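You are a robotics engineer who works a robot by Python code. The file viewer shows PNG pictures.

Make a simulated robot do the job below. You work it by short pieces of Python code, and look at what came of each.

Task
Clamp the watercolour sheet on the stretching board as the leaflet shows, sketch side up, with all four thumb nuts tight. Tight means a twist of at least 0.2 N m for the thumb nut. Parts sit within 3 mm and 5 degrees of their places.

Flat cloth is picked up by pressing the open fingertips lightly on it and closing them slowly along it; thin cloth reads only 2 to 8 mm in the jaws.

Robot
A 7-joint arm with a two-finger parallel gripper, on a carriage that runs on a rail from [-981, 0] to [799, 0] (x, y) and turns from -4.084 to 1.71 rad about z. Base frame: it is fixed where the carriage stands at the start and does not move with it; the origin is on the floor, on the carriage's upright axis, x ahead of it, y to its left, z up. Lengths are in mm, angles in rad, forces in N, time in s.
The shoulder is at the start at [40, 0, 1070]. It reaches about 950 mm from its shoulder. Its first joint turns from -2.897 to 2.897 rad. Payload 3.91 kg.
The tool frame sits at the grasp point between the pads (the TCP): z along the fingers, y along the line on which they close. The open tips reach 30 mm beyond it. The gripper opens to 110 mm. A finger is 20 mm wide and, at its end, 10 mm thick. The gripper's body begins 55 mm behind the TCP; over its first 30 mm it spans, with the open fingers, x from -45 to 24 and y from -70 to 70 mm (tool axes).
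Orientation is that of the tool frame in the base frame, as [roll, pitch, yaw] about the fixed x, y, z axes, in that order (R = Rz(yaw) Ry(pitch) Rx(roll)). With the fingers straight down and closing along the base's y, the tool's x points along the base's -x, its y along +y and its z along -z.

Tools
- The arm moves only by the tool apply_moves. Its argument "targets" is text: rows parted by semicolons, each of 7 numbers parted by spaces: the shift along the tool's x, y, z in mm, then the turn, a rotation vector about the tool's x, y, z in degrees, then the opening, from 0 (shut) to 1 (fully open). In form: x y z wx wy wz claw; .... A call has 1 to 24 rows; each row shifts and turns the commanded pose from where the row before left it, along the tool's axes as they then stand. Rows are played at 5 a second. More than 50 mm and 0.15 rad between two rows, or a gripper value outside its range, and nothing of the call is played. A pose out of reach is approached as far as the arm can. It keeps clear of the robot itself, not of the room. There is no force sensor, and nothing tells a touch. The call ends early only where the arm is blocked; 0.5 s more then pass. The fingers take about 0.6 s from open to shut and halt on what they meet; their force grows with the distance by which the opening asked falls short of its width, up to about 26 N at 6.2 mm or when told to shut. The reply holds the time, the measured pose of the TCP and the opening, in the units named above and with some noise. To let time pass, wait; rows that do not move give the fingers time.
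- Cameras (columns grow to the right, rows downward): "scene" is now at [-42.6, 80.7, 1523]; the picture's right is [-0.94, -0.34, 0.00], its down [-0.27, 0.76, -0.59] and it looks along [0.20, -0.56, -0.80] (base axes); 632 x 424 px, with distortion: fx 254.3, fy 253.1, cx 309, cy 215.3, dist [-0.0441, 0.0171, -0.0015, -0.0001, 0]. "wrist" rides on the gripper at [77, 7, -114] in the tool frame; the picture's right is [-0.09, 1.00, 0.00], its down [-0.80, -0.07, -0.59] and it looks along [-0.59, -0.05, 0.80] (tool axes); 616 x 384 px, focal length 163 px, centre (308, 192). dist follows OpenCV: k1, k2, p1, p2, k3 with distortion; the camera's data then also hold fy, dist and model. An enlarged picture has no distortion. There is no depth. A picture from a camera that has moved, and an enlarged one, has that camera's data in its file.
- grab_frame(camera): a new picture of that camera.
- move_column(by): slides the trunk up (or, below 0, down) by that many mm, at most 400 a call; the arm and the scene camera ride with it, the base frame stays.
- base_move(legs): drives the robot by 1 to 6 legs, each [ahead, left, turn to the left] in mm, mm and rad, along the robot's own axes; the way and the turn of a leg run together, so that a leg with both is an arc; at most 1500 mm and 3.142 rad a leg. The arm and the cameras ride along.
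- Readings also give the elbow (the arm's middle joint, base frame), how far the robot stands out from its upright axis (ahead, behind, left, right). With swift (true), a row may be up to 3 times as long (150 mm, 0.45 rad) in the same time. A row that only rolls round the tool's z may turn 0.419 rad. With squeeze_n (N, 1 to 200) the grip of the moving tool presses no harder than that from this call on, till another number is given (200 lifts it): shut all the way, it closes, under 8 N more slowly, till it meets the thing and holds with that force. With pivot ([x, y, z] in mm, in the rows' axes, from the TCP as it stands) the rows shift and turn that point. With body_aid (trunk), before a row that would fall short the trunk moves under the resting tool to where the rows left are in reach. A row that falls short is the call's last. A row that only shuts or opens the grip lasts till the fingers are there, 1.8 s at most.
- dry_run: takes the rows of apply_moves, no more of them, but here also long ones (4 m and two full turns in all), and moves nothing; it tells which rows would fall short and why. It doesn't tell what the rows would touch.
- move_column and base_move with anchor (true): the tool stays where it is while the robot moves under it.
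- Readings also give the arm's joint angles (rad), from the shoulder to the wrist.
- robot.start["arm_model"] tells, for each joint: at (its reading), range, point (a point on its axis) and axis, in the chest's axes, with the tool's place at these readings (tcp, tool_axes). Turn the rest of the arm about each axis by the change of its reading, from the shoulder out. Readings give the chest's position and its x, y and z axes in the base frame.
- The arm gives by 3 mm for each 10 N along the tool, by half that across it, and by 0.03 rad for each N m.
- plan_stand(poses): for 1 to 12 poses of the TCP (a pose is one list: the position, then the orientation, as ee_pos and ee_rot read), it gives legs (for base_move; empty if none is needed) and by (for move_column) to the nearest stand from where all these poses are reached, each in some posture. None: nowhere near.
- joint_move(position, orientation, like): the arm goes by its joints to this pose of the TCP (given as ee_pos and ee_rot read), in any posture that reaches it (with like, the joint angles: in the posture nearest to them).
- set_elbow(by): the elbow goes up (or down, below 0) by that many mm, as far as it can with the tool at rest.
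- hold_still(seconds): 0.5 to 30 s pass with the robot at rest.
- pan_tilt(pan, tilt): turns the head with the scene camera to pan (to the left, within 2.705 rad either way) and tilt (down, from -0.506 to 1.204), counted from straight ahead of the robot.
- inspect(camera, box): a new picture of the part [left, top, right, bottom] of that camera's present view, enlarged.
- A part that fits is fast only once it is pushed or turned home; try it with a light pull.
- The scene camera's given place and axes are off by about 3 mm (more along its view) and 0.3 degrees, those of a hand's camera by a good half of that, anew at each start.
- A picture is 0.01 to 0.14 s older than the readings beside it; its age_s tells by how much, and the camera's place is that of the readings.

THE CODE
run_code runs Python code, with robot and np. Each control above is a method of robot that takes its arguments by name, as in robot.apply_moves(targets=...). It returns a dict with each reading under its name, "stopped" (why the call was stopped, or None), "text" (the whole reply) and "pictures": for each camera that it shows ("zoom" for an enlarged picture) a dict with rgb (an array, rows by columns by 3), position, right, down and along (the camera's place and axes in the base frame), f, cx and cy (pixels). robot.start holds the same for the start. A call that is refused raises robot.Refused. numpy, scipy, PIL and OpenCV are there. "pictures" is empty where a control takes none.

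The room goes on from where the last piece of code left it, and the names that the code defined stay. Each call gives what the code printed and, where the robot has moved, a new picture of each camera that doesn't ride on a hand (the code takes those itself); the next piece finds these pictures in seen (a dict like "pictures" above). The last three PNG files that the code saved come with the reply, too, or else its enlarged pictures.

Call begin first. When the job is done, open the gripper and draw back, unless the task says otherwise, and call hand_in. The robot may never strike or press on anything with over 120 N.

Request:
begin()

```text
The code runs in /workdir/runs/start0.
time_s: 0.0
ee_pos: [397.5, -232.3, 1126.1]
ee_rot: [3.141, 0.0, -3.141]
finger_gap: 109.9
joint angles: [0.637, 0.117, 0.066, 1.874, -0.009, 1.15, -0.567]
elbow: [106.7, -46.1, 1442.2]
trunk travel left (down, up): [-515.0, 75.0]
robot x, y, heading: [0.1, 2.8, 0.004]
stands out: [1009.0, 1191.0, 220.0, 302.0]
chest position: [0.3, 0.3, 1071.0]
chest axes: [[1.0, 0.0, 0.0], [0.0, 1.0, 0.0], [0.0, 0.0, 1.0]]
head pan, tilt: [-1.227, 0.934]
at 0 s; pictures: scene
```

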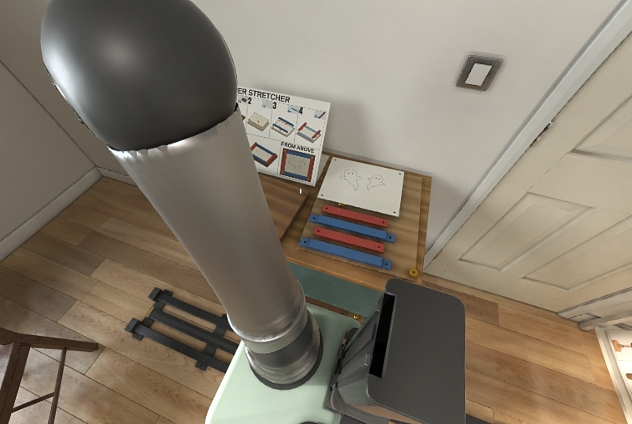

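```python
import pprint
s=robot.start
for k,v in s.items():
    if k!='pictures':
        print(k, v)
print({k:{kk:(vv if kk!='rgb' else vv.shape) for kk,vv in v.items()} for k,v in s['pictures'].items()})
from PIL import Image
r=robot.inspect(camera='scene',box=[230,80,340,190])
Image.fromarray(r['pictures']['zoom']['rgb']).save('a.png')
r=robot.inspect(camera='scene',box=[280,140,440,300])
Image.fromarray(r['pictures']['zoom']['rgb']).save('b.png')
r=robot.grab_frame(camera='wrist')
Image.fromarray(r['pictures']['wrist']['rgb']).save('c.png')
print(r['text'])
```

```text
stopped None
text time_s: 0.0
ee_pos: [397.5, -232.3, 1126.1]
ee_rot: [3.141, 0.0, -3.141]
finger_gap: 109.9
joint angles: [0.637, 0.117, 0.066, 1.874, -0.009, 1.15, -0.567]
elbow: [106.7, -46.1, 1442.2]
trunk travel left (down, up): [-515.0, 75.0]
robot x, y, heading: [0.1, 2.8, 0.004]
stands out: [1009.0, 1191.0, 220.0, 302.0]
chest position: [0.3, 0.3, 1071.0]
chest axes: [[1.0, 0.0, 0.0], [0.0, 1.0, 0.0], [0.0, 0.0, 1.0]]
head pan, tilt: [-1.227, 0.934]
time_s 0.0
ee_pos [397.5, -232.3, 1126.1]
ee_rot [3.141, 0.0, -3.141]
finger_gap 109.9
joint angles [0.637, 0.117, 0.066, 1.874, -0.009, 1.15, -0.567]
elbow [106.7, -46.1, 1442.2]
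trunk travel left (down, up) [-515.0, 75.0]
robot x, y, heading [0.1, 2.8, 0.004]
stands out [1009.0, 1191.0, 220.0, 302.0]
chest position [0.3, 0.3, 1071.0]
chest axes [[1.0, 0.0, 0.0], [0.0, 1.0, 0.0], [0.0, 0.0, 1.0]]
head pan, tilt [-1.227, 0.934]
arm_model {'at': [0.63687, 0.11624, 0.0665, 1.87501, -0.00838, 1.15052, -0.56723], 'range': [[-2.86234, 2.86234], [-1.46608, 2.05949], [-2.56563, 2.56563], [0.03491, 2.56563], [-2.86234, 2.86234], [-2.00713, 2.00713], [-3.00197, 3.00197]], 'point': [[40.0, 0.0, -160.0], [40.0, 0.0, 0.0], [50.6, -7.9, 113.2], [107.0, -46.5, 373.1], [208.6, -111.6, 360.6], [397.0, -231.7, 260.7], [397.0, -231.7, 190.7]], 'axis': [[0.0, 0.0, -1.0], [0.5947, 0.8039, 0.0], [0.0932, -0.069, 0.9933], [0.5404, 0.8414, 0.0077], [0.7699, -0.4907, -0.4079], [0.5375, 0.8433, 0.0], [0.0, 0.0, -1.0]], 'slides': [False, False, False, False, False, False, False], 'tcp': [397.0, -231.7, 55.7], 'tool_axes': [[-1.0, 0.0002, 0.0], [0.0002, 1.0, 0.0], [0.0, 0.0, -1.0]]}
{'scene': {'position': array([ -42.6,   80.7, 1523. ]), 'right': array([-0.9414, -0.3374,  0.    ]), 'down': array([-0.2712,  0.7566, -0.595 ]), 'along': array([ 0.2007, -0.5601, -0.8038]), 'f': 254.3, 'cx': 309.0, 'cy': 215.3, 'fy': 253.1, 'dist': array([-0.0441,  0.0171, -0.0015, -0.0001,  0.    ]), 'model': 'radial', 'age_s': 0.073, 'rgb': (424, 632, 3)}, 'wrist': {'position': array([ 320.2, -224. , 1242. ]), 'right': array([ 8.800e-02,  9.961e-01, -4.000e-04]), 'down': array([ 0.801 , -0.0706,  0.5945]), 'along': array([ 0.5922, -0.0527, -0.8041]), 'f': 163.4, 'cx': 308.0, 'cy': 192.0, 'age_s': 0.083, 'rgb': (384, 616, 3)}}
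taken
at 0 s; pictures: a.png, b.png, c.png
```

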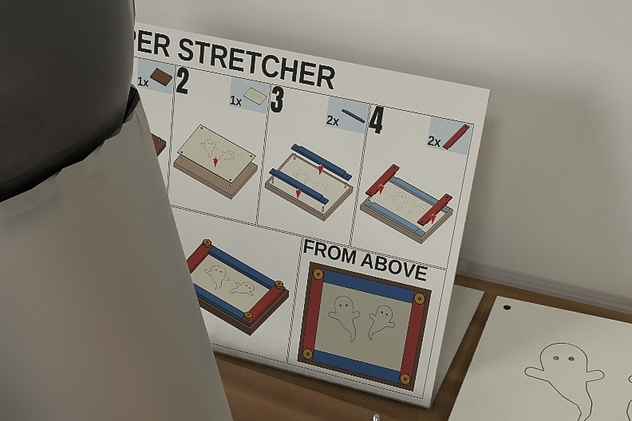

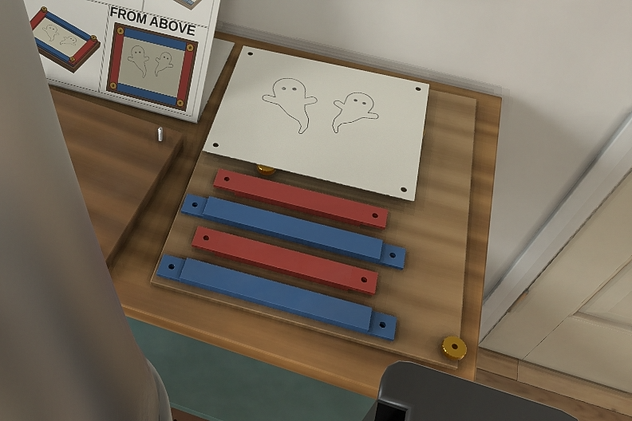

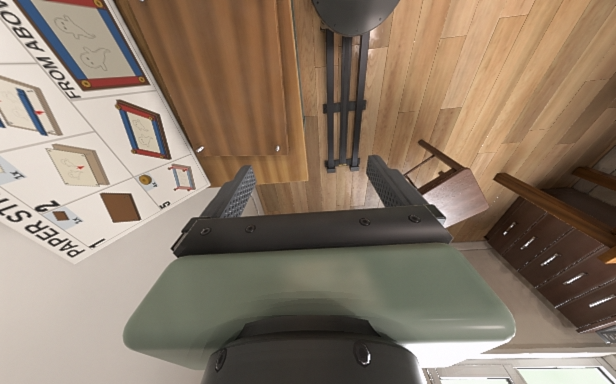

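```python
import numpy as np, cv2, time
from scipy.spatial.transform import Rotation as Rot
from PIL import Image
np.set_printoptions(precision=2,suppress=True,linewidth=150)
def save(p,name,scale=1):
    im=p['rgb'] if isinstance(p,dict) else p
    if scale!=1: im=cv2.resize(im,None,fx=scale,fy=scale,interpolation=cv2.INTER_CUBIC)
    Image.fromarray(im).save(name)
def ray(p,u,v):
    fy=p.get('fy',p['f'])
    if p.get('dist') is not None and np.any(p['dist']):
        K=np.array([[p['f'],0,p['cx']],[0,fy,p['cy']],[0,0,1]])
        x,y=cv2.undistortPoints(np.array([[[u,v]]],float),K,np.array(p['dist'],float))[0,0]
    else:
        x,y=(u-p['cx'])/p['f'],(v-p['cy'])/fy
    d=np.array(p['along'])+x*np.array(p['right'])+y*np.array(p['down'])
    return np.array(p['position'],float),d/np.linalg.norm(d)
def onz(p,u,v,z):
    o,d=ray(p,u,v); return o+d*(z-o[2])/d[2]
def proj(p,P):
    P=np.atleast_2d(np.array(P,float))-np.array(p['position'])
    X=np.stack([P@np.array(p['right']),P@np.array(p['down']),P@np.array(p['along'])],1)
    fy=p.get('fy',p['f'])
    K=np.array([[p['f'],0,p['cx']],[0,fy,p['cy']],[0,0,1]])
    d=np.array(p['dist'],float) if p.get('dist') is not None else np.zeros(5)
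    uv=cv2.projectPoints(X,np.zeros(3),np.zeros(3),K,d)[0][:,0]
    return uv if len(uv)>1 else uv[0]
def tri(obs):
    A=np.zeros((3,3));b=np.zeros(3);rs=[]
    for p,u,v in obs:
        o,d=ray(p,u,v);M=np.eye(3)-np.outer(d,d);A+=M;b+=M@o;rs.append((o,M))
    P=np.linalg.solve(A,b)
    return P,[round(float(np.linalg.norm(M@(P-o))),2) for o,M in rs]
def zoom(cam,box,name=None):
    r=robot.inspect(camera=cam,box=[int(b) for b in box]);p=r['pictures']['zoom']
    if name: save(p,name)
    return p
def grab(cam,name=None,scale=1):
    r=robot.grab_frame(camera=cam);p=r['pictures'][cam]
    if name: save(p,name,scale)
    return p
z1=zoom('wrist',[0,0,240,270],'a.png')
print({k:v for k,v in z1.items() if k!='rgb'},z1['rgb'].shape)
z2=zoom('wrist',[120,0,330,200],'b.png')
w0=grab('wrist'); s0=grab('scene')
print(robot.grab_frame(camera='wrist').keys())
for z in [700,750,800,850]:
    print(z,onz(s0,300,191,z),onz(w0,200,149,z),onz(w0,278,149,z),onz(s0,413,272,z))
```

```text
{'position': array([ 320.2, -224. , 1242. ]), 'right': array([ 0.09,  1.  , -0.  ]), 'down': array([ 0.8 , -0.07,  0.59]), 'along': array([ 0.59, -0.05, -0.8 ]), 'f': 232.4, 'cx': 438.0, 'cy': 273.1, 'age_s': 0.083} (384, 616, 3)
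dict_keys(['stopped', 'text', 'taken', 'pictures'])
700 [ 244.04 -603.56  700.  ] [ 502.65 -614.86  700.  ] [ 526.31 -346.46  700.  ] [-261.4 -382.3  700. ]
750 [ 226.63 -561.99  750.  ] [ 485.82 -578.8   750.  ] [ 507.3  -335.16  750.  ] [-248.11 -354.17  750.  ]
800 [ 209.21 -520.42  800.  ] [ 468.98 -542.74  800.  ] [ 488.29 -323.86  800.  ] [-234.82 -326.04  800.  ]
850 [ 191.8  -478.84  850.  ] [ 452.15 -506.69  850.  ] [ 469.27 -312.57  850.  ] [-221.52 -297.91  850.  ]
at 0 s; pictures: a.png, b.png
```

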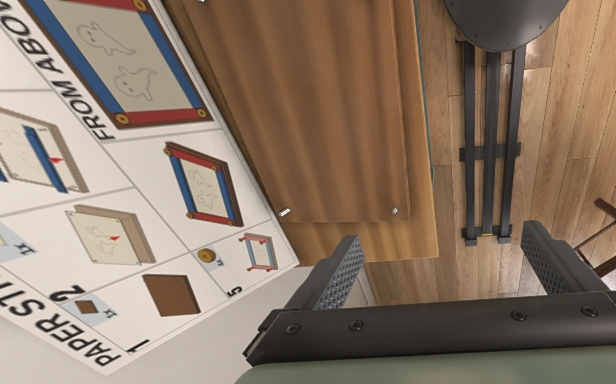

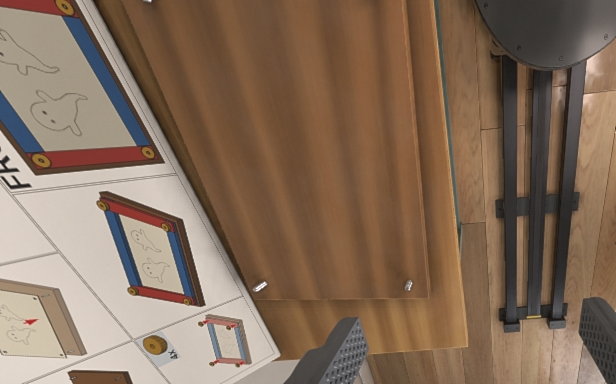

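```python
ST={'r':robot.start,'claw':1.0}
def upd(r):
    if 'ee_pos' in r: ST['r']=r
    return r
def pose():
    r=ST['r']; return np.array(r['ee_pos'],float),Rot.from_euler('xyz',r['ee_rot']).as_matrix()
def Rdown(yaw_deg,tilt=0):
    # yaw: heading of the tool x axis (camera side) in base; tilt: about tool y
    a=np.radians(yaw_deg);x=np.array([np.cos(a),np.sin(a),0]);z=np.array([0,0,-1.]);y=np.cross(z,x)
    return np.stack([x,y,z],1)@Rot.from_euler('y',tilt,degrees=True).as_matrix()
def mkrows(p0,R0,p1,R1,claw,step=45,astep=0.14,nmin=1):
    rv=Rot.from_matrix(R0.T@R1).as_rotvec()
    n=max(nmin,int(np.ceil(np.linalg.norm(p1-p0)/step)),int(np.ceil(np.linalg.norm(rv)/astep)))
    rows=[];R=R0.copy();dR=Rot.from_rotvec(rv/n).as_matrix()
    for i in range(n):
        d=R.T@((p1-p0)/n);rows.append(list(d)+list(np.degrees(rv/n))+[claw]);R=R@dR
    return rows
def fmt(rows): return '; '.join(' '.join('%.4f'%v for v in r) for r in rows)
def play(rows,**kw):
    r=None
    for i in range(0,len(rows),24):
        r=upd(robot.apply_moves(targets=fmt(rows[i:i+24]),**kw))
        if r['stopped']: print('STOPPED',r['stopped']);break
    ST['claw']=rows[-1][6]
    return r
def status():
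    p,R=pose();r=ST['r']
    print('t',r['time_s'],'pos',p,'xyaw %.1f'%np.degrees(np.arctan2(R[1,0],R[0,0])),'z',np.round(R[:,2],3).tolist(),'gap',r['finger_gap'],'q',r['joint angles'])
def goto(p1,R1=None,claw=None,step=45,astep=0.14,dry=False,quiet=False,**kw):
    p0,R0=pose()
    if R1 is None:R1=R0
    if claw is None: claw=ST['claw']
    rows=mkrows(p0,R0,np.array(p1,float),R1,claw,step,astep)
    if dry:
        print(robot.dry_run(targets=fmt(rows[:24]))['text']);return
    r=play(rows,**kw)
    if not quiet: status()
    return r
goto([350,-300,1150],Rdown(90),dry=True)
r=goto([350,-300,1150],Rdown(90))
print(r['text'],r['pictures'].keys())
w1=grab('wrist','a.png',2)
```

```text
every row is in reach
t 2.8 pos [ 349.7 -299.6 1150.1] xyaw 90.0 z [0.004, 0.003, -1.0] gap 109.9 q [0.646, 0.112, -0.134, 1.813, 0.019, 1.215, 0.784]
time_s: 2.8
ee_pos: [349.7, -299.6, 1150.1]
ee_rot: [3.138, -0.003, 1.571]
finger_gap: 109.9
joint angles: [0.646, 0.112, -0.134, 1.813, 0.019, 1.215, 0.784]
elbow: [100.2, -52.5, 1444.0]
joints allow a turn about the tool's z of: [2.269, -3.84]
trunk travel left (down, up): [-515.0, 75.0]
robot x, y, heading: [0.1, 2.8, 0.004]
stands out: [1009.0, 1191.0, 220.0, 354.0]
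chest position: [0.3, 0.2, 1071.0]
chest axes: [[1.0, 0.0, 0.0], [0.0, 1.0, 0.0001], [0.0, -0.0001, 1.0]]
head pan, tilt: [-1.227, 0.934] dict_keys([])
at 3 s; pictures: scene, a.png
```

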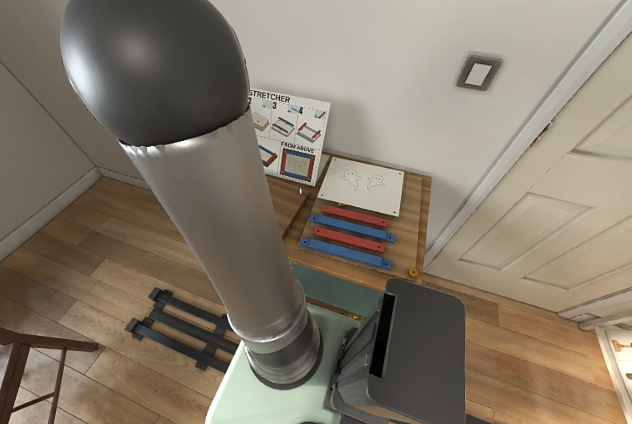

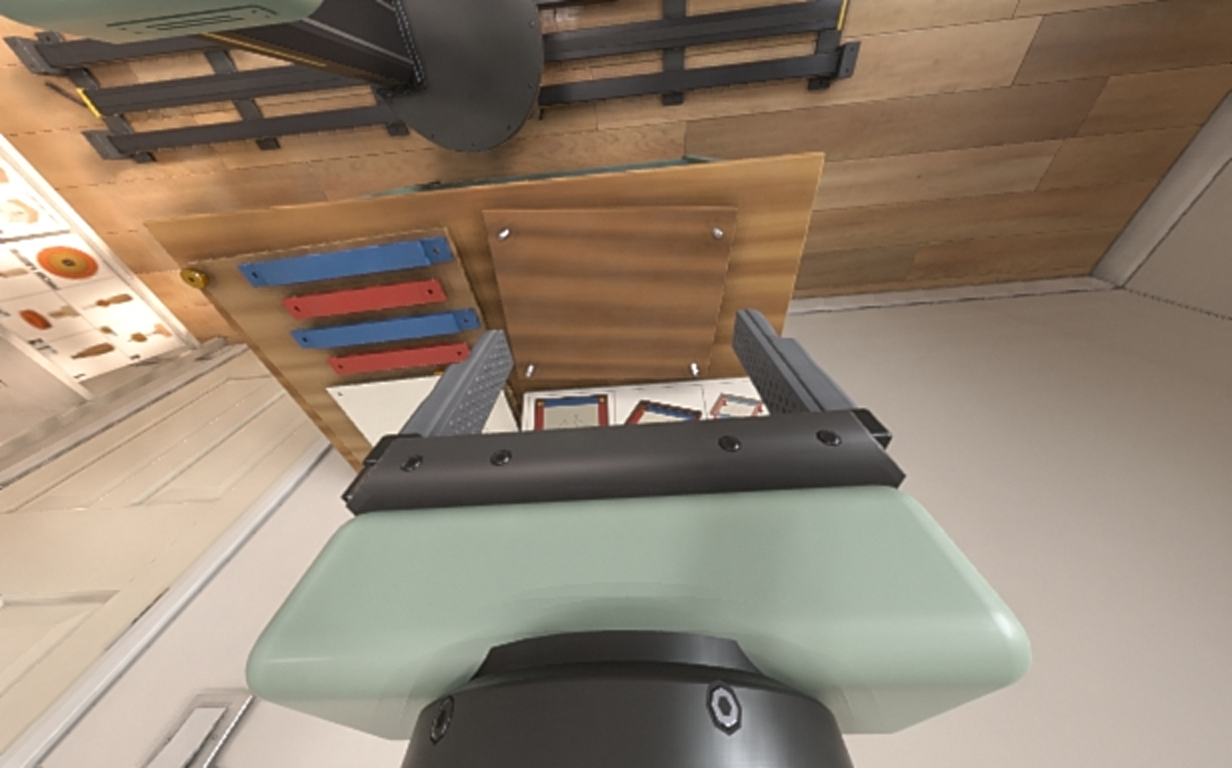

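```python
print(tri([(s0,300,191),(w1,529/2,371/2)]))
print(tri([(w0,200,149),(w1,695/2,369/2)]))
print(tri([(w0,278,149),(w1,717/2,233/2)]))
print(tri([(s0,413,272),(w1,194/2,279/2)]))
z1=zoom('wrist',[220,80,420,220],'a.png')
z2=zoom('wrist',[70,90,270,220],'b.png')
```

```text
(array([ 197.  , -495.59,  835.08]), [3.41, 3.41])
(array([ 458.87, -522.1 ,  829.93]), [0.78, 0.78])
(array([ 467.17, -313.5 ,  856.3 ]), [2.3, 2.3])
(array([-231.7 , -319.87,  814.3 ]), [1.69, 1.69])
at 3 s; pictures: a.png, b.png
```

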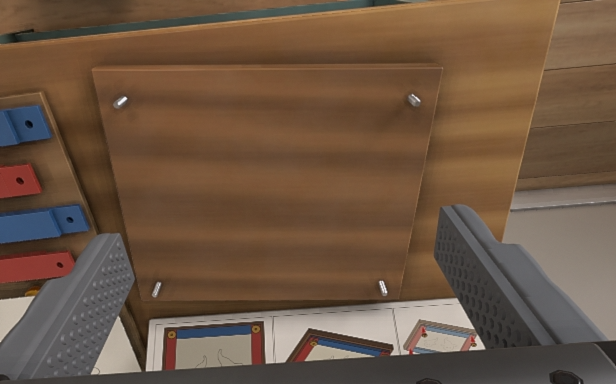

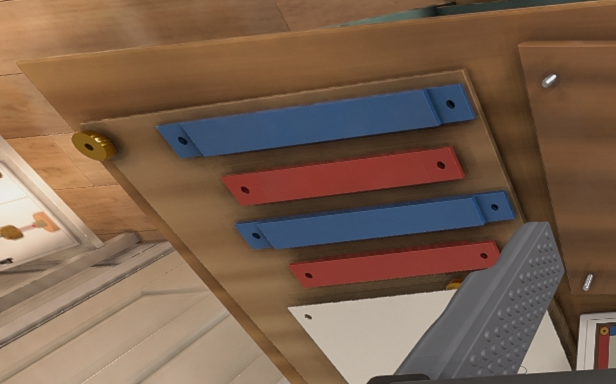

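```python
goto([350,-380,1100],Rdown(90,-40))
w2=grab('wrist','a.png',2)
```

```text
t 4.5 pos [ 349.5 -380.4 1101. ] xyaw 90.4 z [0.001, -0.644, -0.765] gap 109.9 q [0.485, 0.131, -0.202, 2.086, -0.902, 0.654, 1.546]
at 4 s; pictures: scene, a.png
```

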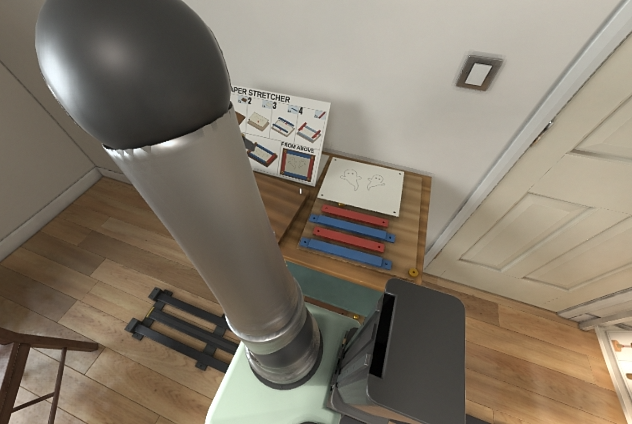

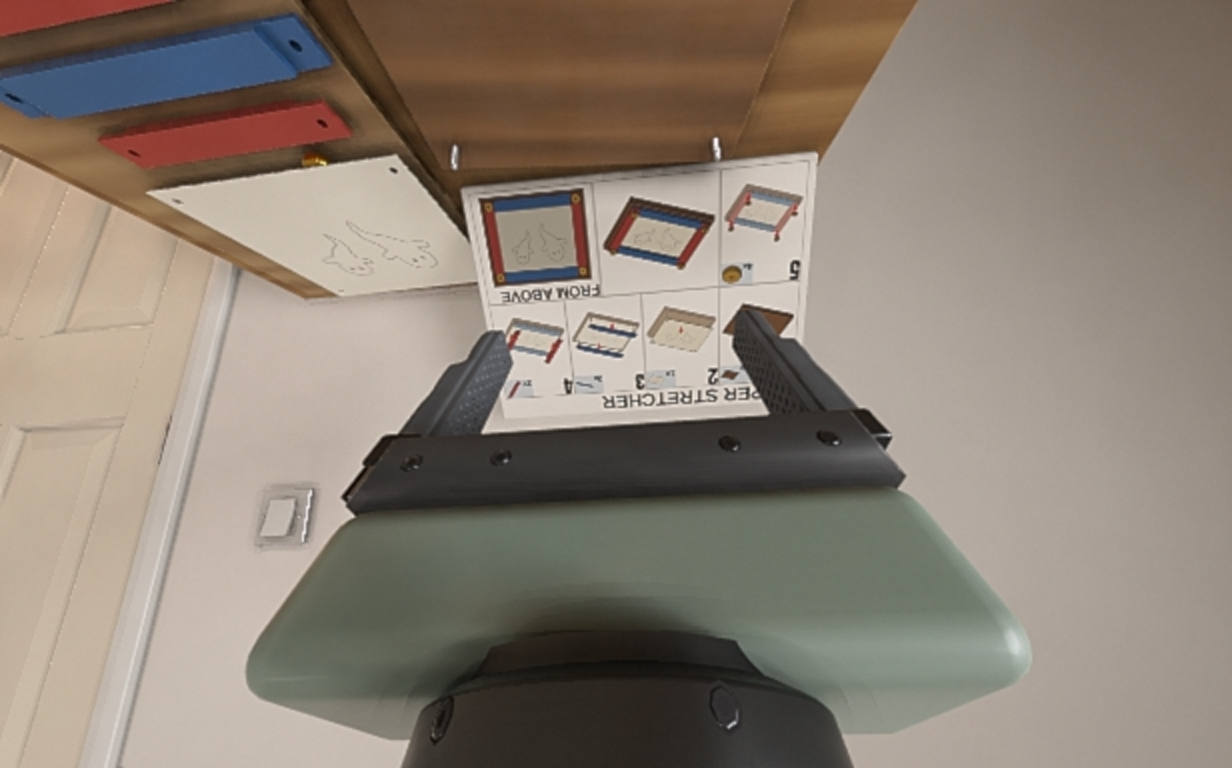

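```python
def zs(cam,box,name,flip=True,scale=2):
    p=zoom(cam,box);im=p['rgb']
    if flip: im=im[::-1,::-1].copy()
    save(im,name,scale);return p
zs('wrist',[300,75,415,150],'a.png')
zs('wrist',[230,140,400,215],'b.png')
zs('wrist',[225,85,340,155],'c.png')
```

```text
at 4 s; pictures: a.png, b.png, c.png
```

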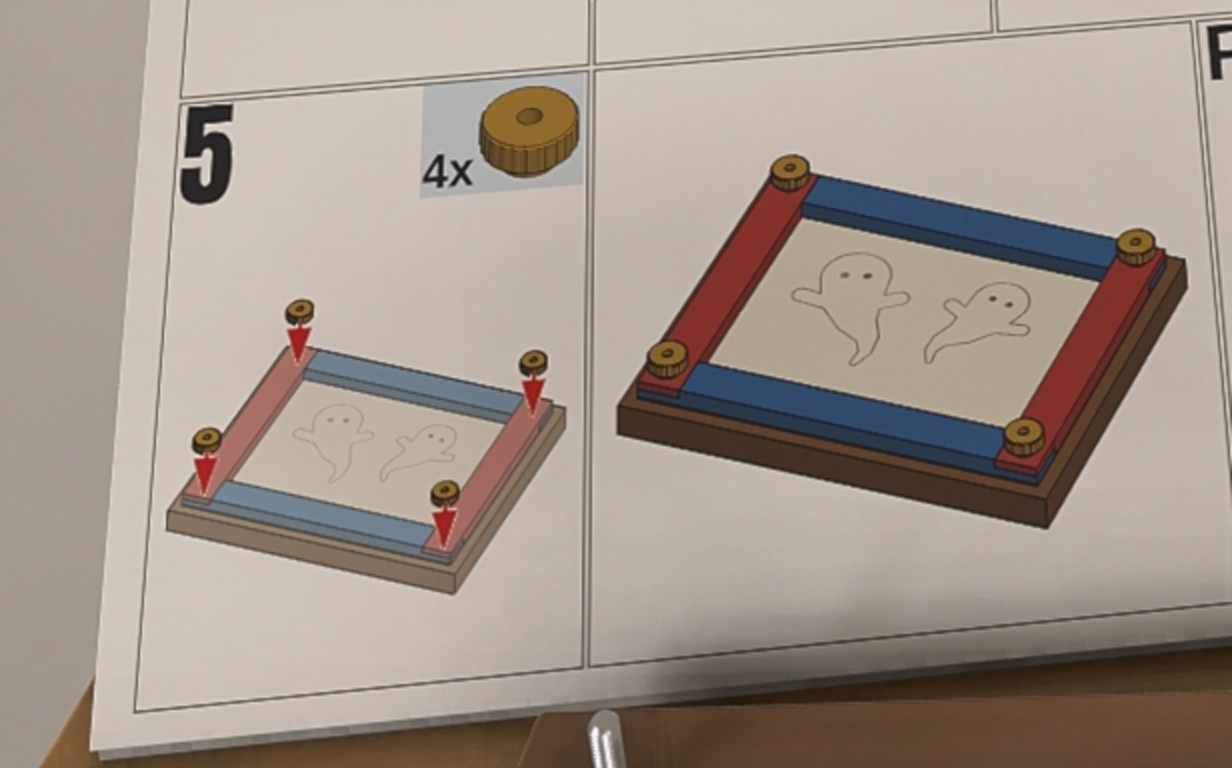

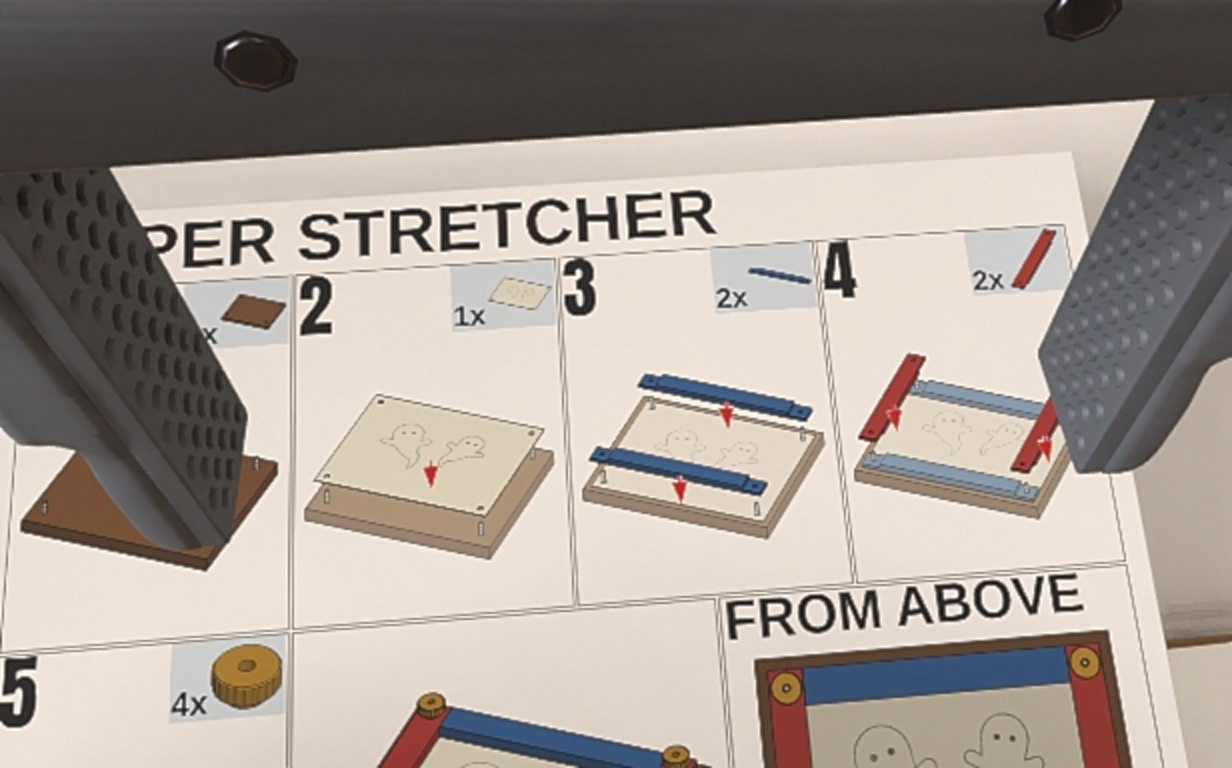

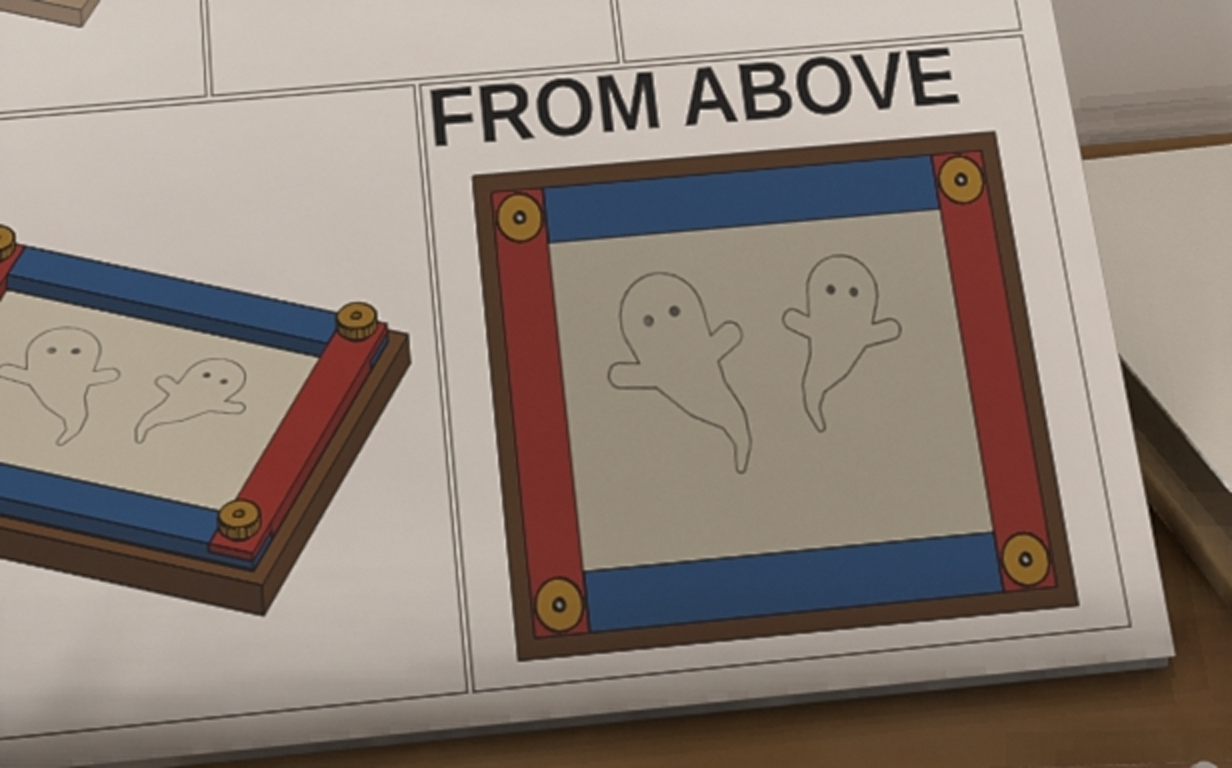

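```python
goto([200,-400,1100],Rdown(90,-10))
goto([0,-450,1050],Rdown(90,-10),dry=True)
goto([0,-450,1050],Rdown(90,-10))
w3=grab('wrist','a.png',2)
```

```text
t 5.7 pos [ 200.1 -399.  1099.4] xyaw 89.8 z [0.004, -0.172, -0.985] gap 109.9 q [0.834, 0.077, -0.34, 2.012, -0.047, 0.895, 0.429]
every row is in reach
t 7.1 pos [  -2.5 -449.6 1051.1] xyaw 89.7 z [-0.003, -0.174, -0.985] gap 109.9 q [1.194, 0.204, -0.532, 2.032, 0.182, 0.766, -0.253]
at 7 s; pictures: scene, a.png
```

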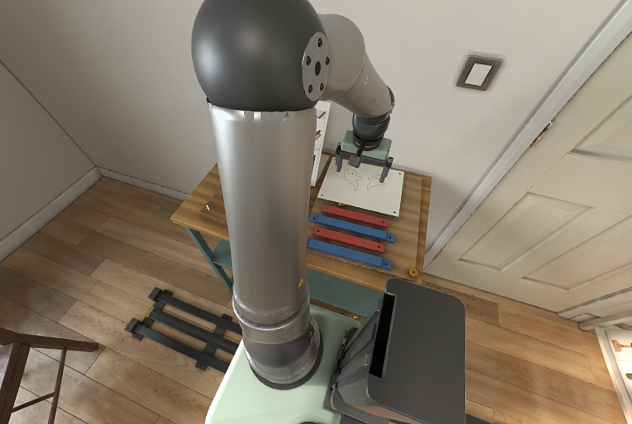

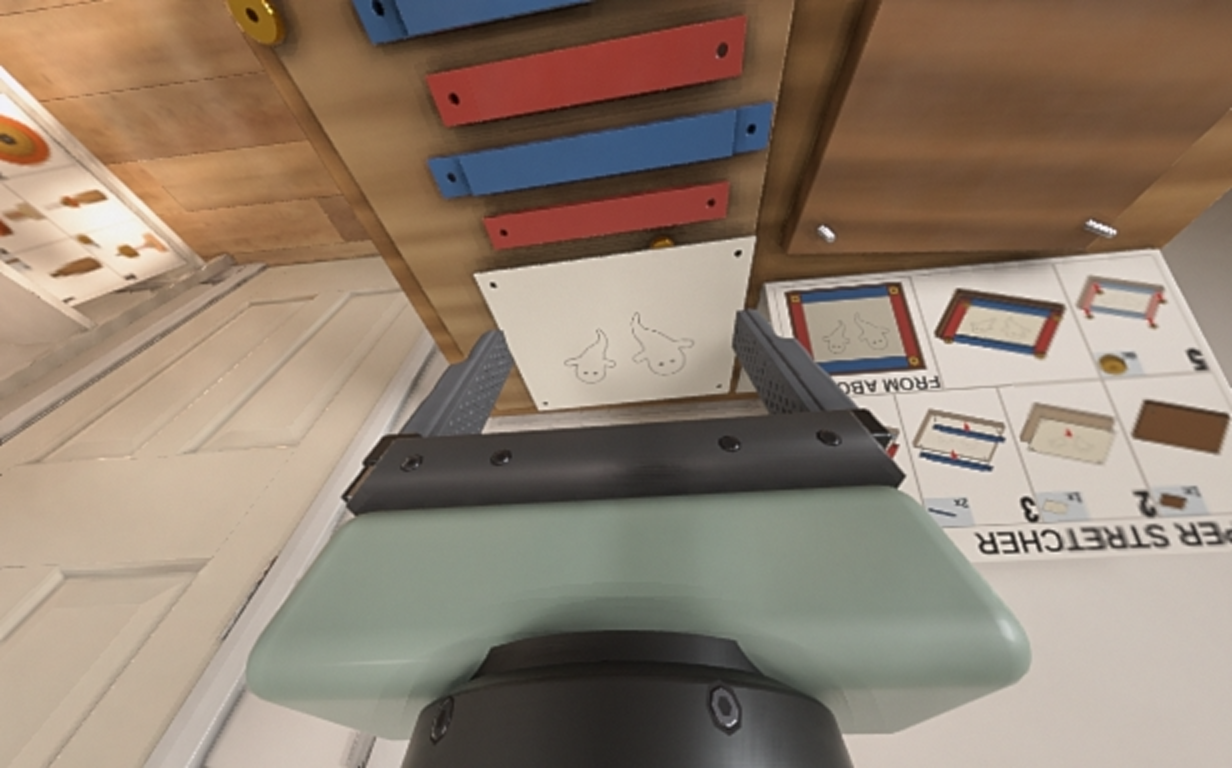

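```python
zz=zoom('wrist',[225,105,395,210],'a.png')
zs1=zoom('scene',[305,150,425,230],'b.png')
print(tri([(w3,493/2,285/2),(w2,178/2,201/2),(s0,395,211.5)]))
print(tri([(w3,738/2,253/2),(w2,394/2,170/2),(s0,322.5,196)]))
print(tri([(w3,545/2,403/2),(s0,400,174)]))
print(tri([(w3,719/2,386/2),(s0,336,161)]))
print(tri([(w3,504/2,233/2),(w2,135/2,153/2)]))
print(tri([(w3,711/2,203/2),(w2,322/2,123/2)]))
print(tri([(w3,751/2,129/2),(w2,295/2,46/2)]))
```

```text
(array([-142.99, -526.29,  821.34]), [1.88, 1.72, 1.76])
(array([ 119.25, -513.47,  821.64]), [2.87, 3.44, 5.49])
(array([-137.55, -737.02,  810.01]), [2.92, 2.92])
(array([ 113.08, -664.31,  864.07]), [3.71, 3.71])
(array([-110.47, -473.4 ,  820.2 ]), [0.37, 0.37])
(array([  88.91, -464.77,  821.36]), [0.43, 0.43])
(array([ 116.45, -413.59,  815.59]), [0.66, 0.66])
at 7 s; pictures: a.png, b.png
```

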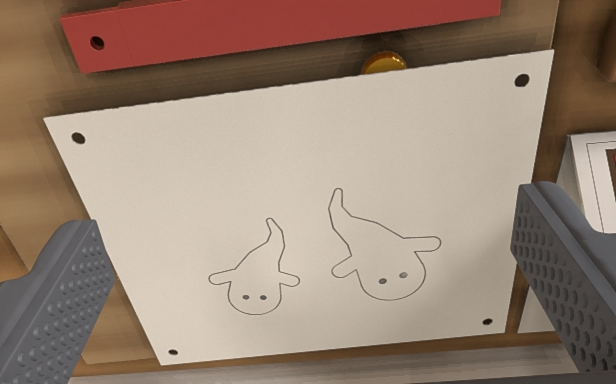

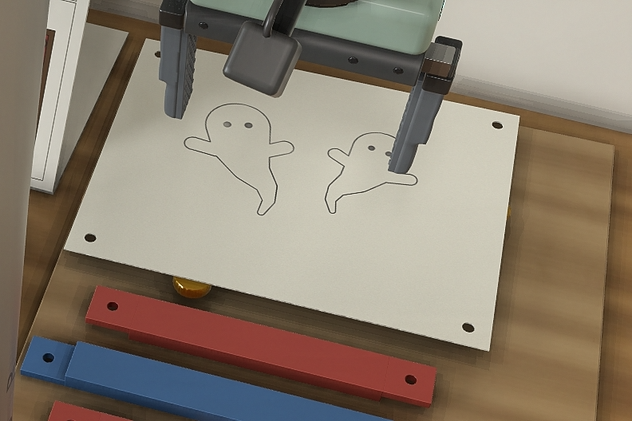

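```python
np.set_printoptions(precision=4,suppress=True,linewidth=150)
for i in range(5):
    r=upd(robot.hold_still(seconds=0.5)); p=grab('wrist')
    P,R=pose()
    print(r['ee_pos'],r['ee_rot'],r['finger_gap'],p['position'],p['along'],R.T@(p['position']-P),R.T@p['along'])
print(r['text'])
np.set_printoptions(precision=2,suppress=True,linewidth=150)
```

```text
[-2.1, -449.7, 1051.2] [-3.138, 0.177, 1.566] 109.9 [   5.2 -353.4 1149.7] [-0.0575 -0.7233 -0.6881] [  77.4852    6.4287 -113.9471] [-0.5911 -0.0511  0.8049]
[-2.1, -449.7, 1051.2] [-3.138, 0.177, 1.566] 109.9 [   5.3 -353.4 1149.8] [-0.0576 -0.7234 -0.6881] [  77.4681    6.5283 -114.046 ] [-0.5912 -0.0512  0.805 ]
[-2.1, -449.7, 1051.2] [-3.138, 0.177, 1.566] 109.9 [   5.2 -353.4 1149.7] [-0.0576 -0.7233 -0.6881] [  77.4852    6.4287 -113.9471] [-0.5911 -0.0512  0.8049]
[-2.1, -449.7, 1051.2] [-3.138, 0.177, 1.566] 109.9 [   5.2 -353.4 1149.7] [-0.0576 -0.7233 -0.6881] [  77.4852    6.4287 -113.9471] [-0.5911 -0.0512  0.8049]
[-2.1, -449.7, 1051.2] [-3.138, 0.177, 1.566] 109.9 [   5.2 -353.4 1149.7] [-0.0576 -0.7233 -0.6881] [  77.4852    6.4287 -113.9471] [-0.5911 -0.0512  0.8049]
time_s: 9.6
ee_pos: [-2.1, -449.7, 1051.2]
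ee_rot: [-3.138, 0.177, 1.566]
finger_gap: 109.9
joint angles: [1.19, 0.204, -0.532, 2.033, 0.176, 0.764, -0.248]
elbow: [62.2, -106.9, 1434.2]
trunk travel left (down, up): [-515.0, 75.0]
robot x, y, heading: [0.1, 2.8, 0.004]
stands out: [1009.0, 1191.0, 220.0, 484.0]
chest position: [0.3, 0.3, 1071.0]
chest axes: [[1.0, 0.0, 0.0], [0.0, 1.0, 0.0], [0.0, 0.0, 1.0]]
head pan, tilt: [-1.227, 0.934]
at 10 s; pictures: scene
```

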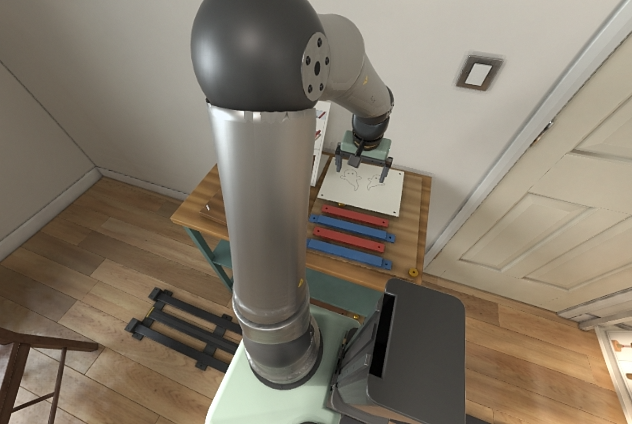

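```python
def zat(cam,P,base=None,zf=6,name=None):
    if base is None: base=grab(cam)
    H,W=base['rgb'].shape[:2]
    u,v=proj(base,P); w,h=W/zf,H/zf
    if not(3<u<W-3 and 3<v<H-3): return None
    l=min(max(u-w/2,0),W-w);t=min(max(v-h/2,0),H-h)
    p=zoom(cam,[round(l),round(t),round(l+w),round(t+h)],name)
    p['tcp'],p['Rt']=pose()
    return p
def darkblob(p,P,rad=4,search=8):
    # ellipse centre of dark blob near projected point
    u,v=proj(p,P); dist=(np.array(P)-p['position'])@p['along']; s=p['f']/dist
    R=int((rad+search)*s*1.3)+4
    g=cv2.GaussianBlur(p['rgb'].astype(np.float32).max(2),(0,0),0.8)
    H,W=g.shape;l,t=max(int(u)-R,0),max(int(v)-R,0);sub=g[t:min(int(v)+R,H),l:min(int(u)+R,W)]
    if sub.size<100: return None
    hi=np.percentile(sub,65);lo=np.percentile(sub,0.5)
    m=(sub<lo+(hi-lo)*0.55).astype(np.uint8)
    n,lab,st,ce=cv2.connectedComponentsWithStats(m);best=None
    for i in range(1,n):
        x,y,w,h,a=st[i]
        if x==0 or y==0 or x+w==sub.shape[1] or y+h==sub.shape[0]: continue
        if a<0.15*np.pi*(rad*s)**2 or a>3.5*np.pi*(rad*s)**2: continue
        d=np.hypot(ce[i][0]+l-u,ce[i][1]+t-v)
        if best is None or d<best[0]: best=(d,i)
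    if best is None: return None
    c=max(cv2.findContours((lab==best[1]).astype(np.uint8),cv2.RETR_EXTERNAL,cv2.CHAIN_APPROX_NONE)[0],key=len)
    hull=cv2.convexHull(c);mm=np.zeros_like(m);cv2.fillConvexPoly(mm,hull,1);M=cv2.moments(mm)
    return np.array([M['m10']/M['m00']+l,M['m01']/M['m00']+t]),c[:,0]+[l,t]
def montage(items,name,sz=160,cols=6,half=50):
    ims=[]
    for p,uv,label in items:
        im=cv2.getRectSubPix(p['rgb'],(2*half+1,2*half+1),(float(uv[0]),float(uv[1])));im=cv2.resize(im,(sz,sz),interpolation=cv2.INTER_CUBIC)
        cv2.drawMarker(im,(sz//2,sz//2),(0,255,0),cv2.MARKER_CROSS,7,1);cv2.putText(im,label,(2,12),0,0.4,(0,0,255),1);ims.append(im)
    while len(ims)%cols: ims.append(np.zeros((sz,sz,3),np.uint8))
    save(np.vstack([np.hstack(ims[i:i+cols]) for i in range(0,len(ims),cols)]),name)
PT={'s0':np.array([-143,-526,822.]),'s1':np.array([119,-515,822.])}
for k,(u,v) in {'s2':(545/2,403/2),'s3':(719/2,386/2),'s0':(493/2,285/2),'s1':(738/2,253/2)}.items(): PT[k]=onz(w3,u,v,822)
for k,(u,v,z) in {'r2a':(504,233,821),'r2b':(711,203,821),'b2a':(451,177,815),'b2b':(751,129,815),'r1a':(454,99,821),'r1b':(722,50,821),'b1a':(378,7,815)}.items(): PT[k]=onz(w3,u/2,v/2,z)
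PT['b1b']=onz(z2,450,104,815)
print(PT)
OBS=[]
def collect(keys,name='m.png',cam='wrist'):
    upd(robot.hold_still(seconds=1.0))
    base=grab(cam);items=[]
    for k in keys:
        if (PT[k]-base['position'])@base['along']<20: continue
        u,v=proj(base,PT[k])
        if cam=='wrist' and (v>205 or u<60 or u>556): continue
        p=zat(cam,PT[k],base)
        if p is None: continue
        b=darkblob(p,PT[k])
        if b is None: continue
        OBS.append(dict(k=k,p=p,uv=b[0],c=b[1],cam=cam));items.append((p,b[0],'%d %s'%(len(OBS)-1,k)))
    if items: montage(items,name)
    return base
w=collect(list(PT))
```

```text
{'s0': array([-140.63, -525.48,  822.  ]), 's1': array([ 122.04, -514.67,  822.  ]), 's2': array([-133.34, -727.73,  822.  ]), 's3': array([ 130.23, -716.56,  822.  ]), 'r2a': array([-110.26, -472.74,  821.  ]), 'r2b': array([  88.84, -464.46,  821.  ]), 'b2a': array([-142.69, -423.29,  815.  ]), 'b2b': array([ 116.39, -413.06,  815.  ]), 'r1a': array([-114.48, -372.69,  821.  ]), 'r1b': array([  84.64, -364.61,  821.  ]), 'b1a': array([-146.23, -323.67,  815.  ]), 'b1b': array([ 113.7 , -314.33,  815.  ])}
at 11 s; pictures: scene, m.png
```

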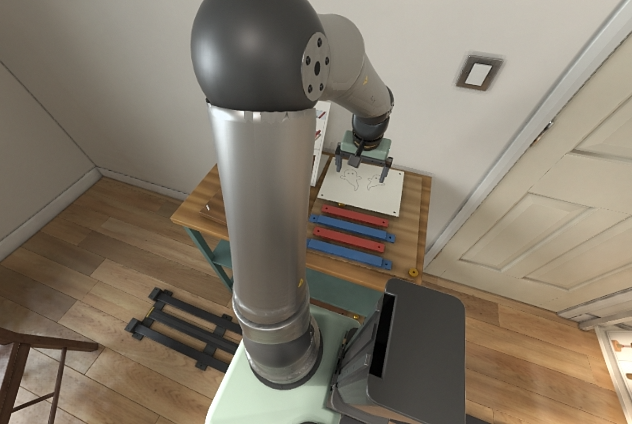

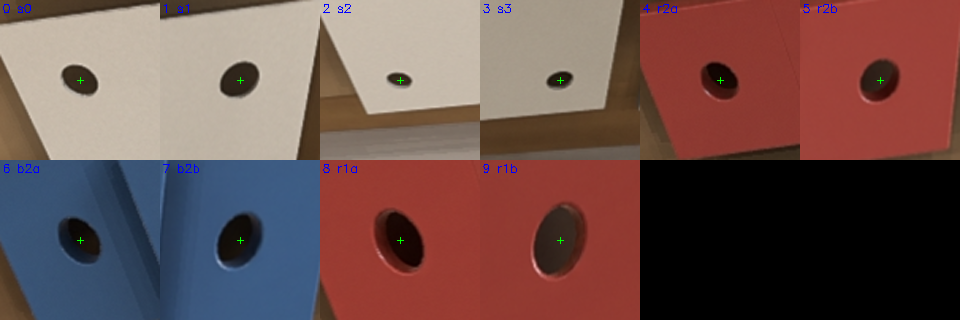

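```python
goto([-20,-540,980],Rdown(90,0)); w4=collect(list(PT),'a.png')
goto([-60,-560,980],Rdown(180,0)); w5=collect(list(PT),'b.png'); save(w5,'c.png',2)
```

```text
t 11.9 pos [ -17.8 -540.3  979.3] xyaw 90.2 z [-0.002, -0.002, -1.0] gap 109.9 q [1.367, 0.595, -0.428, 1.662, 0.29, 0.946, -0.333]
t 15.8 pos [ -60.1 -561.3  981.1] xyaw -179.7 z [0.002, 0.004, -1.0] gap 109.9 q [1.698, 0.62, -0.072, 1.553, 0.051, 0.97, -1.789]
at 17 s; pictures: scene, a.png, b.png, c.png
```

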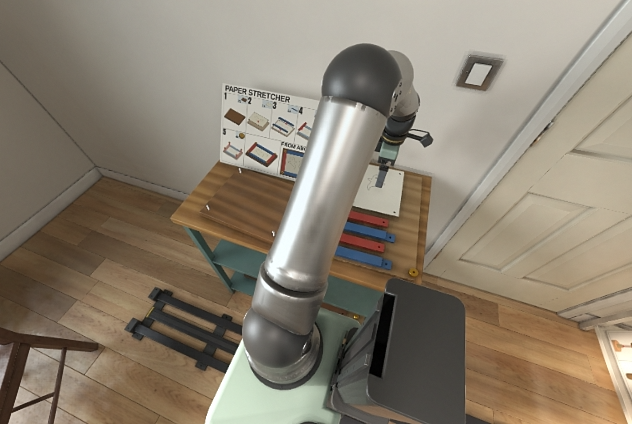

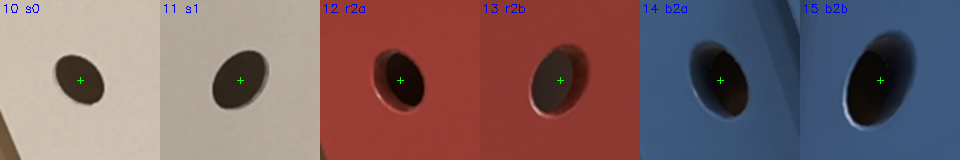

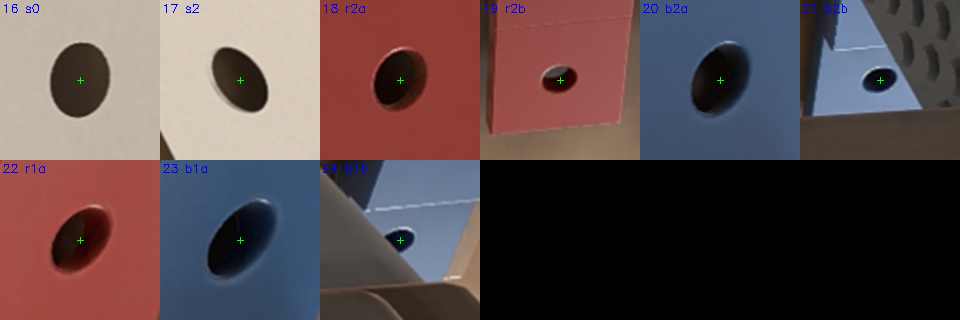

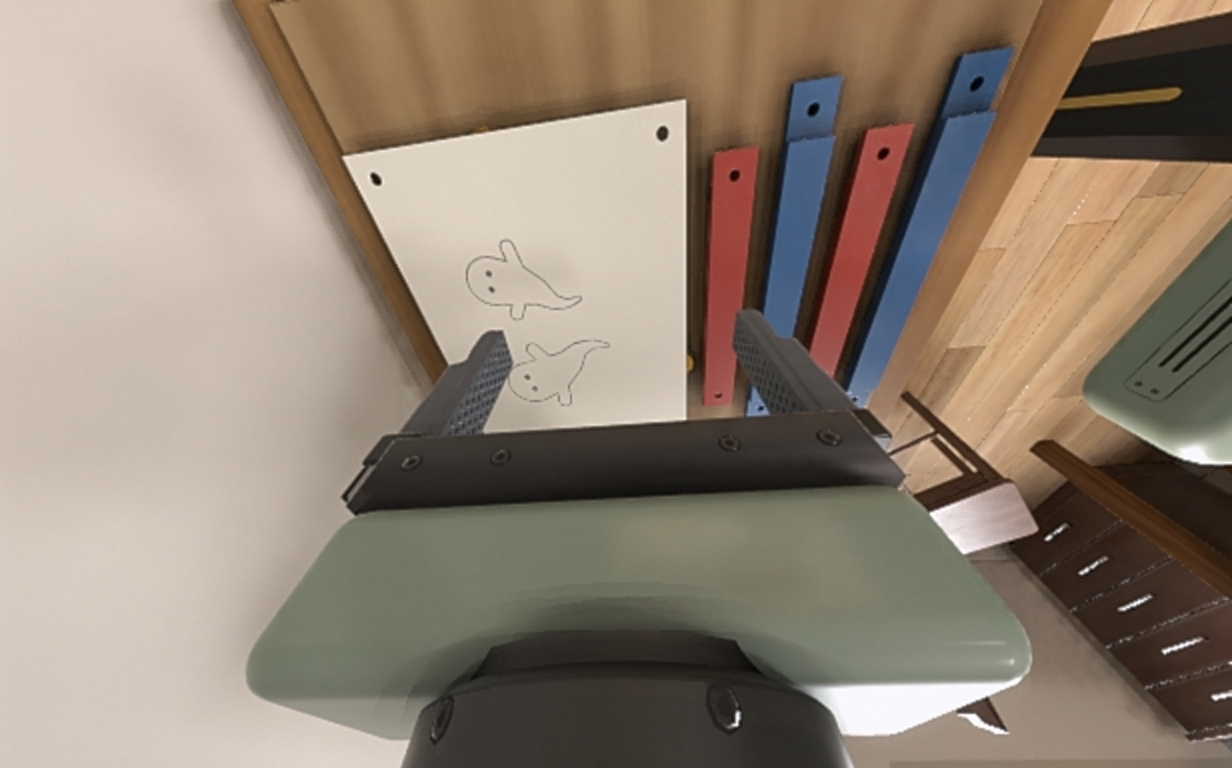

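```python
sb1=zoom('scene',[190,160,295,240],'a.png')
goto([-10,-600,960],Rdown(225,0)); w6=collect(list(PT),'m1.png')
goto([-10,-640,960],Rdown(110,0)); w7=collect(list(PT),'m2.png')
goto([-10,-600,960],Rdown(0,0)); w8=collect(list(PT),'m3.png')
goto([-40,-480,960],Rdown(-70,0)); w9=collect(list(PT),'m4.png')
save(np.vstack([np.array(Image.open('m%d.png'%i)) for i in range(1,5)]),'b.png');save(w9,'c.png',2)
save(sb1,'a.png',2)
```

```text
t 18.4 pos [  -9.3 -598.   960. ] xyaw -135.2 z [0.0, 0.003, -1.0] gap 109.9 q [1.724, 0.724, 0.11, 1.431, -0.091, 0.993, -2.377]
t 22.7 pos [ -10.9 -640.5  959.8] xyaw 109.7 z [0.002, 0.001, -1.0] gap 109.9 q [1.464, 0.857, -0.335, 1.22, 0.283, 1.11, -0.59]
t 26.9 pos [ -10.2 -599.6  958.9] xyaw -0.2 z [-0.003, -0.003, -1.0] gap 109.9 q [1.199, 0.85, -0.747, 1.429, 0.609, 1.098, 1.093]
t 30.0 pos [ -39.6 -479.8  961.9] xyaw -70.2 z [-0.002, -0.007, -1.0] gap 109.9 q [0.951, 0.742, -1.066, 1.89, 0.785, 0.993, 1.993]
at 31 s; pictures: scene, b.png, c.png, a.png
```

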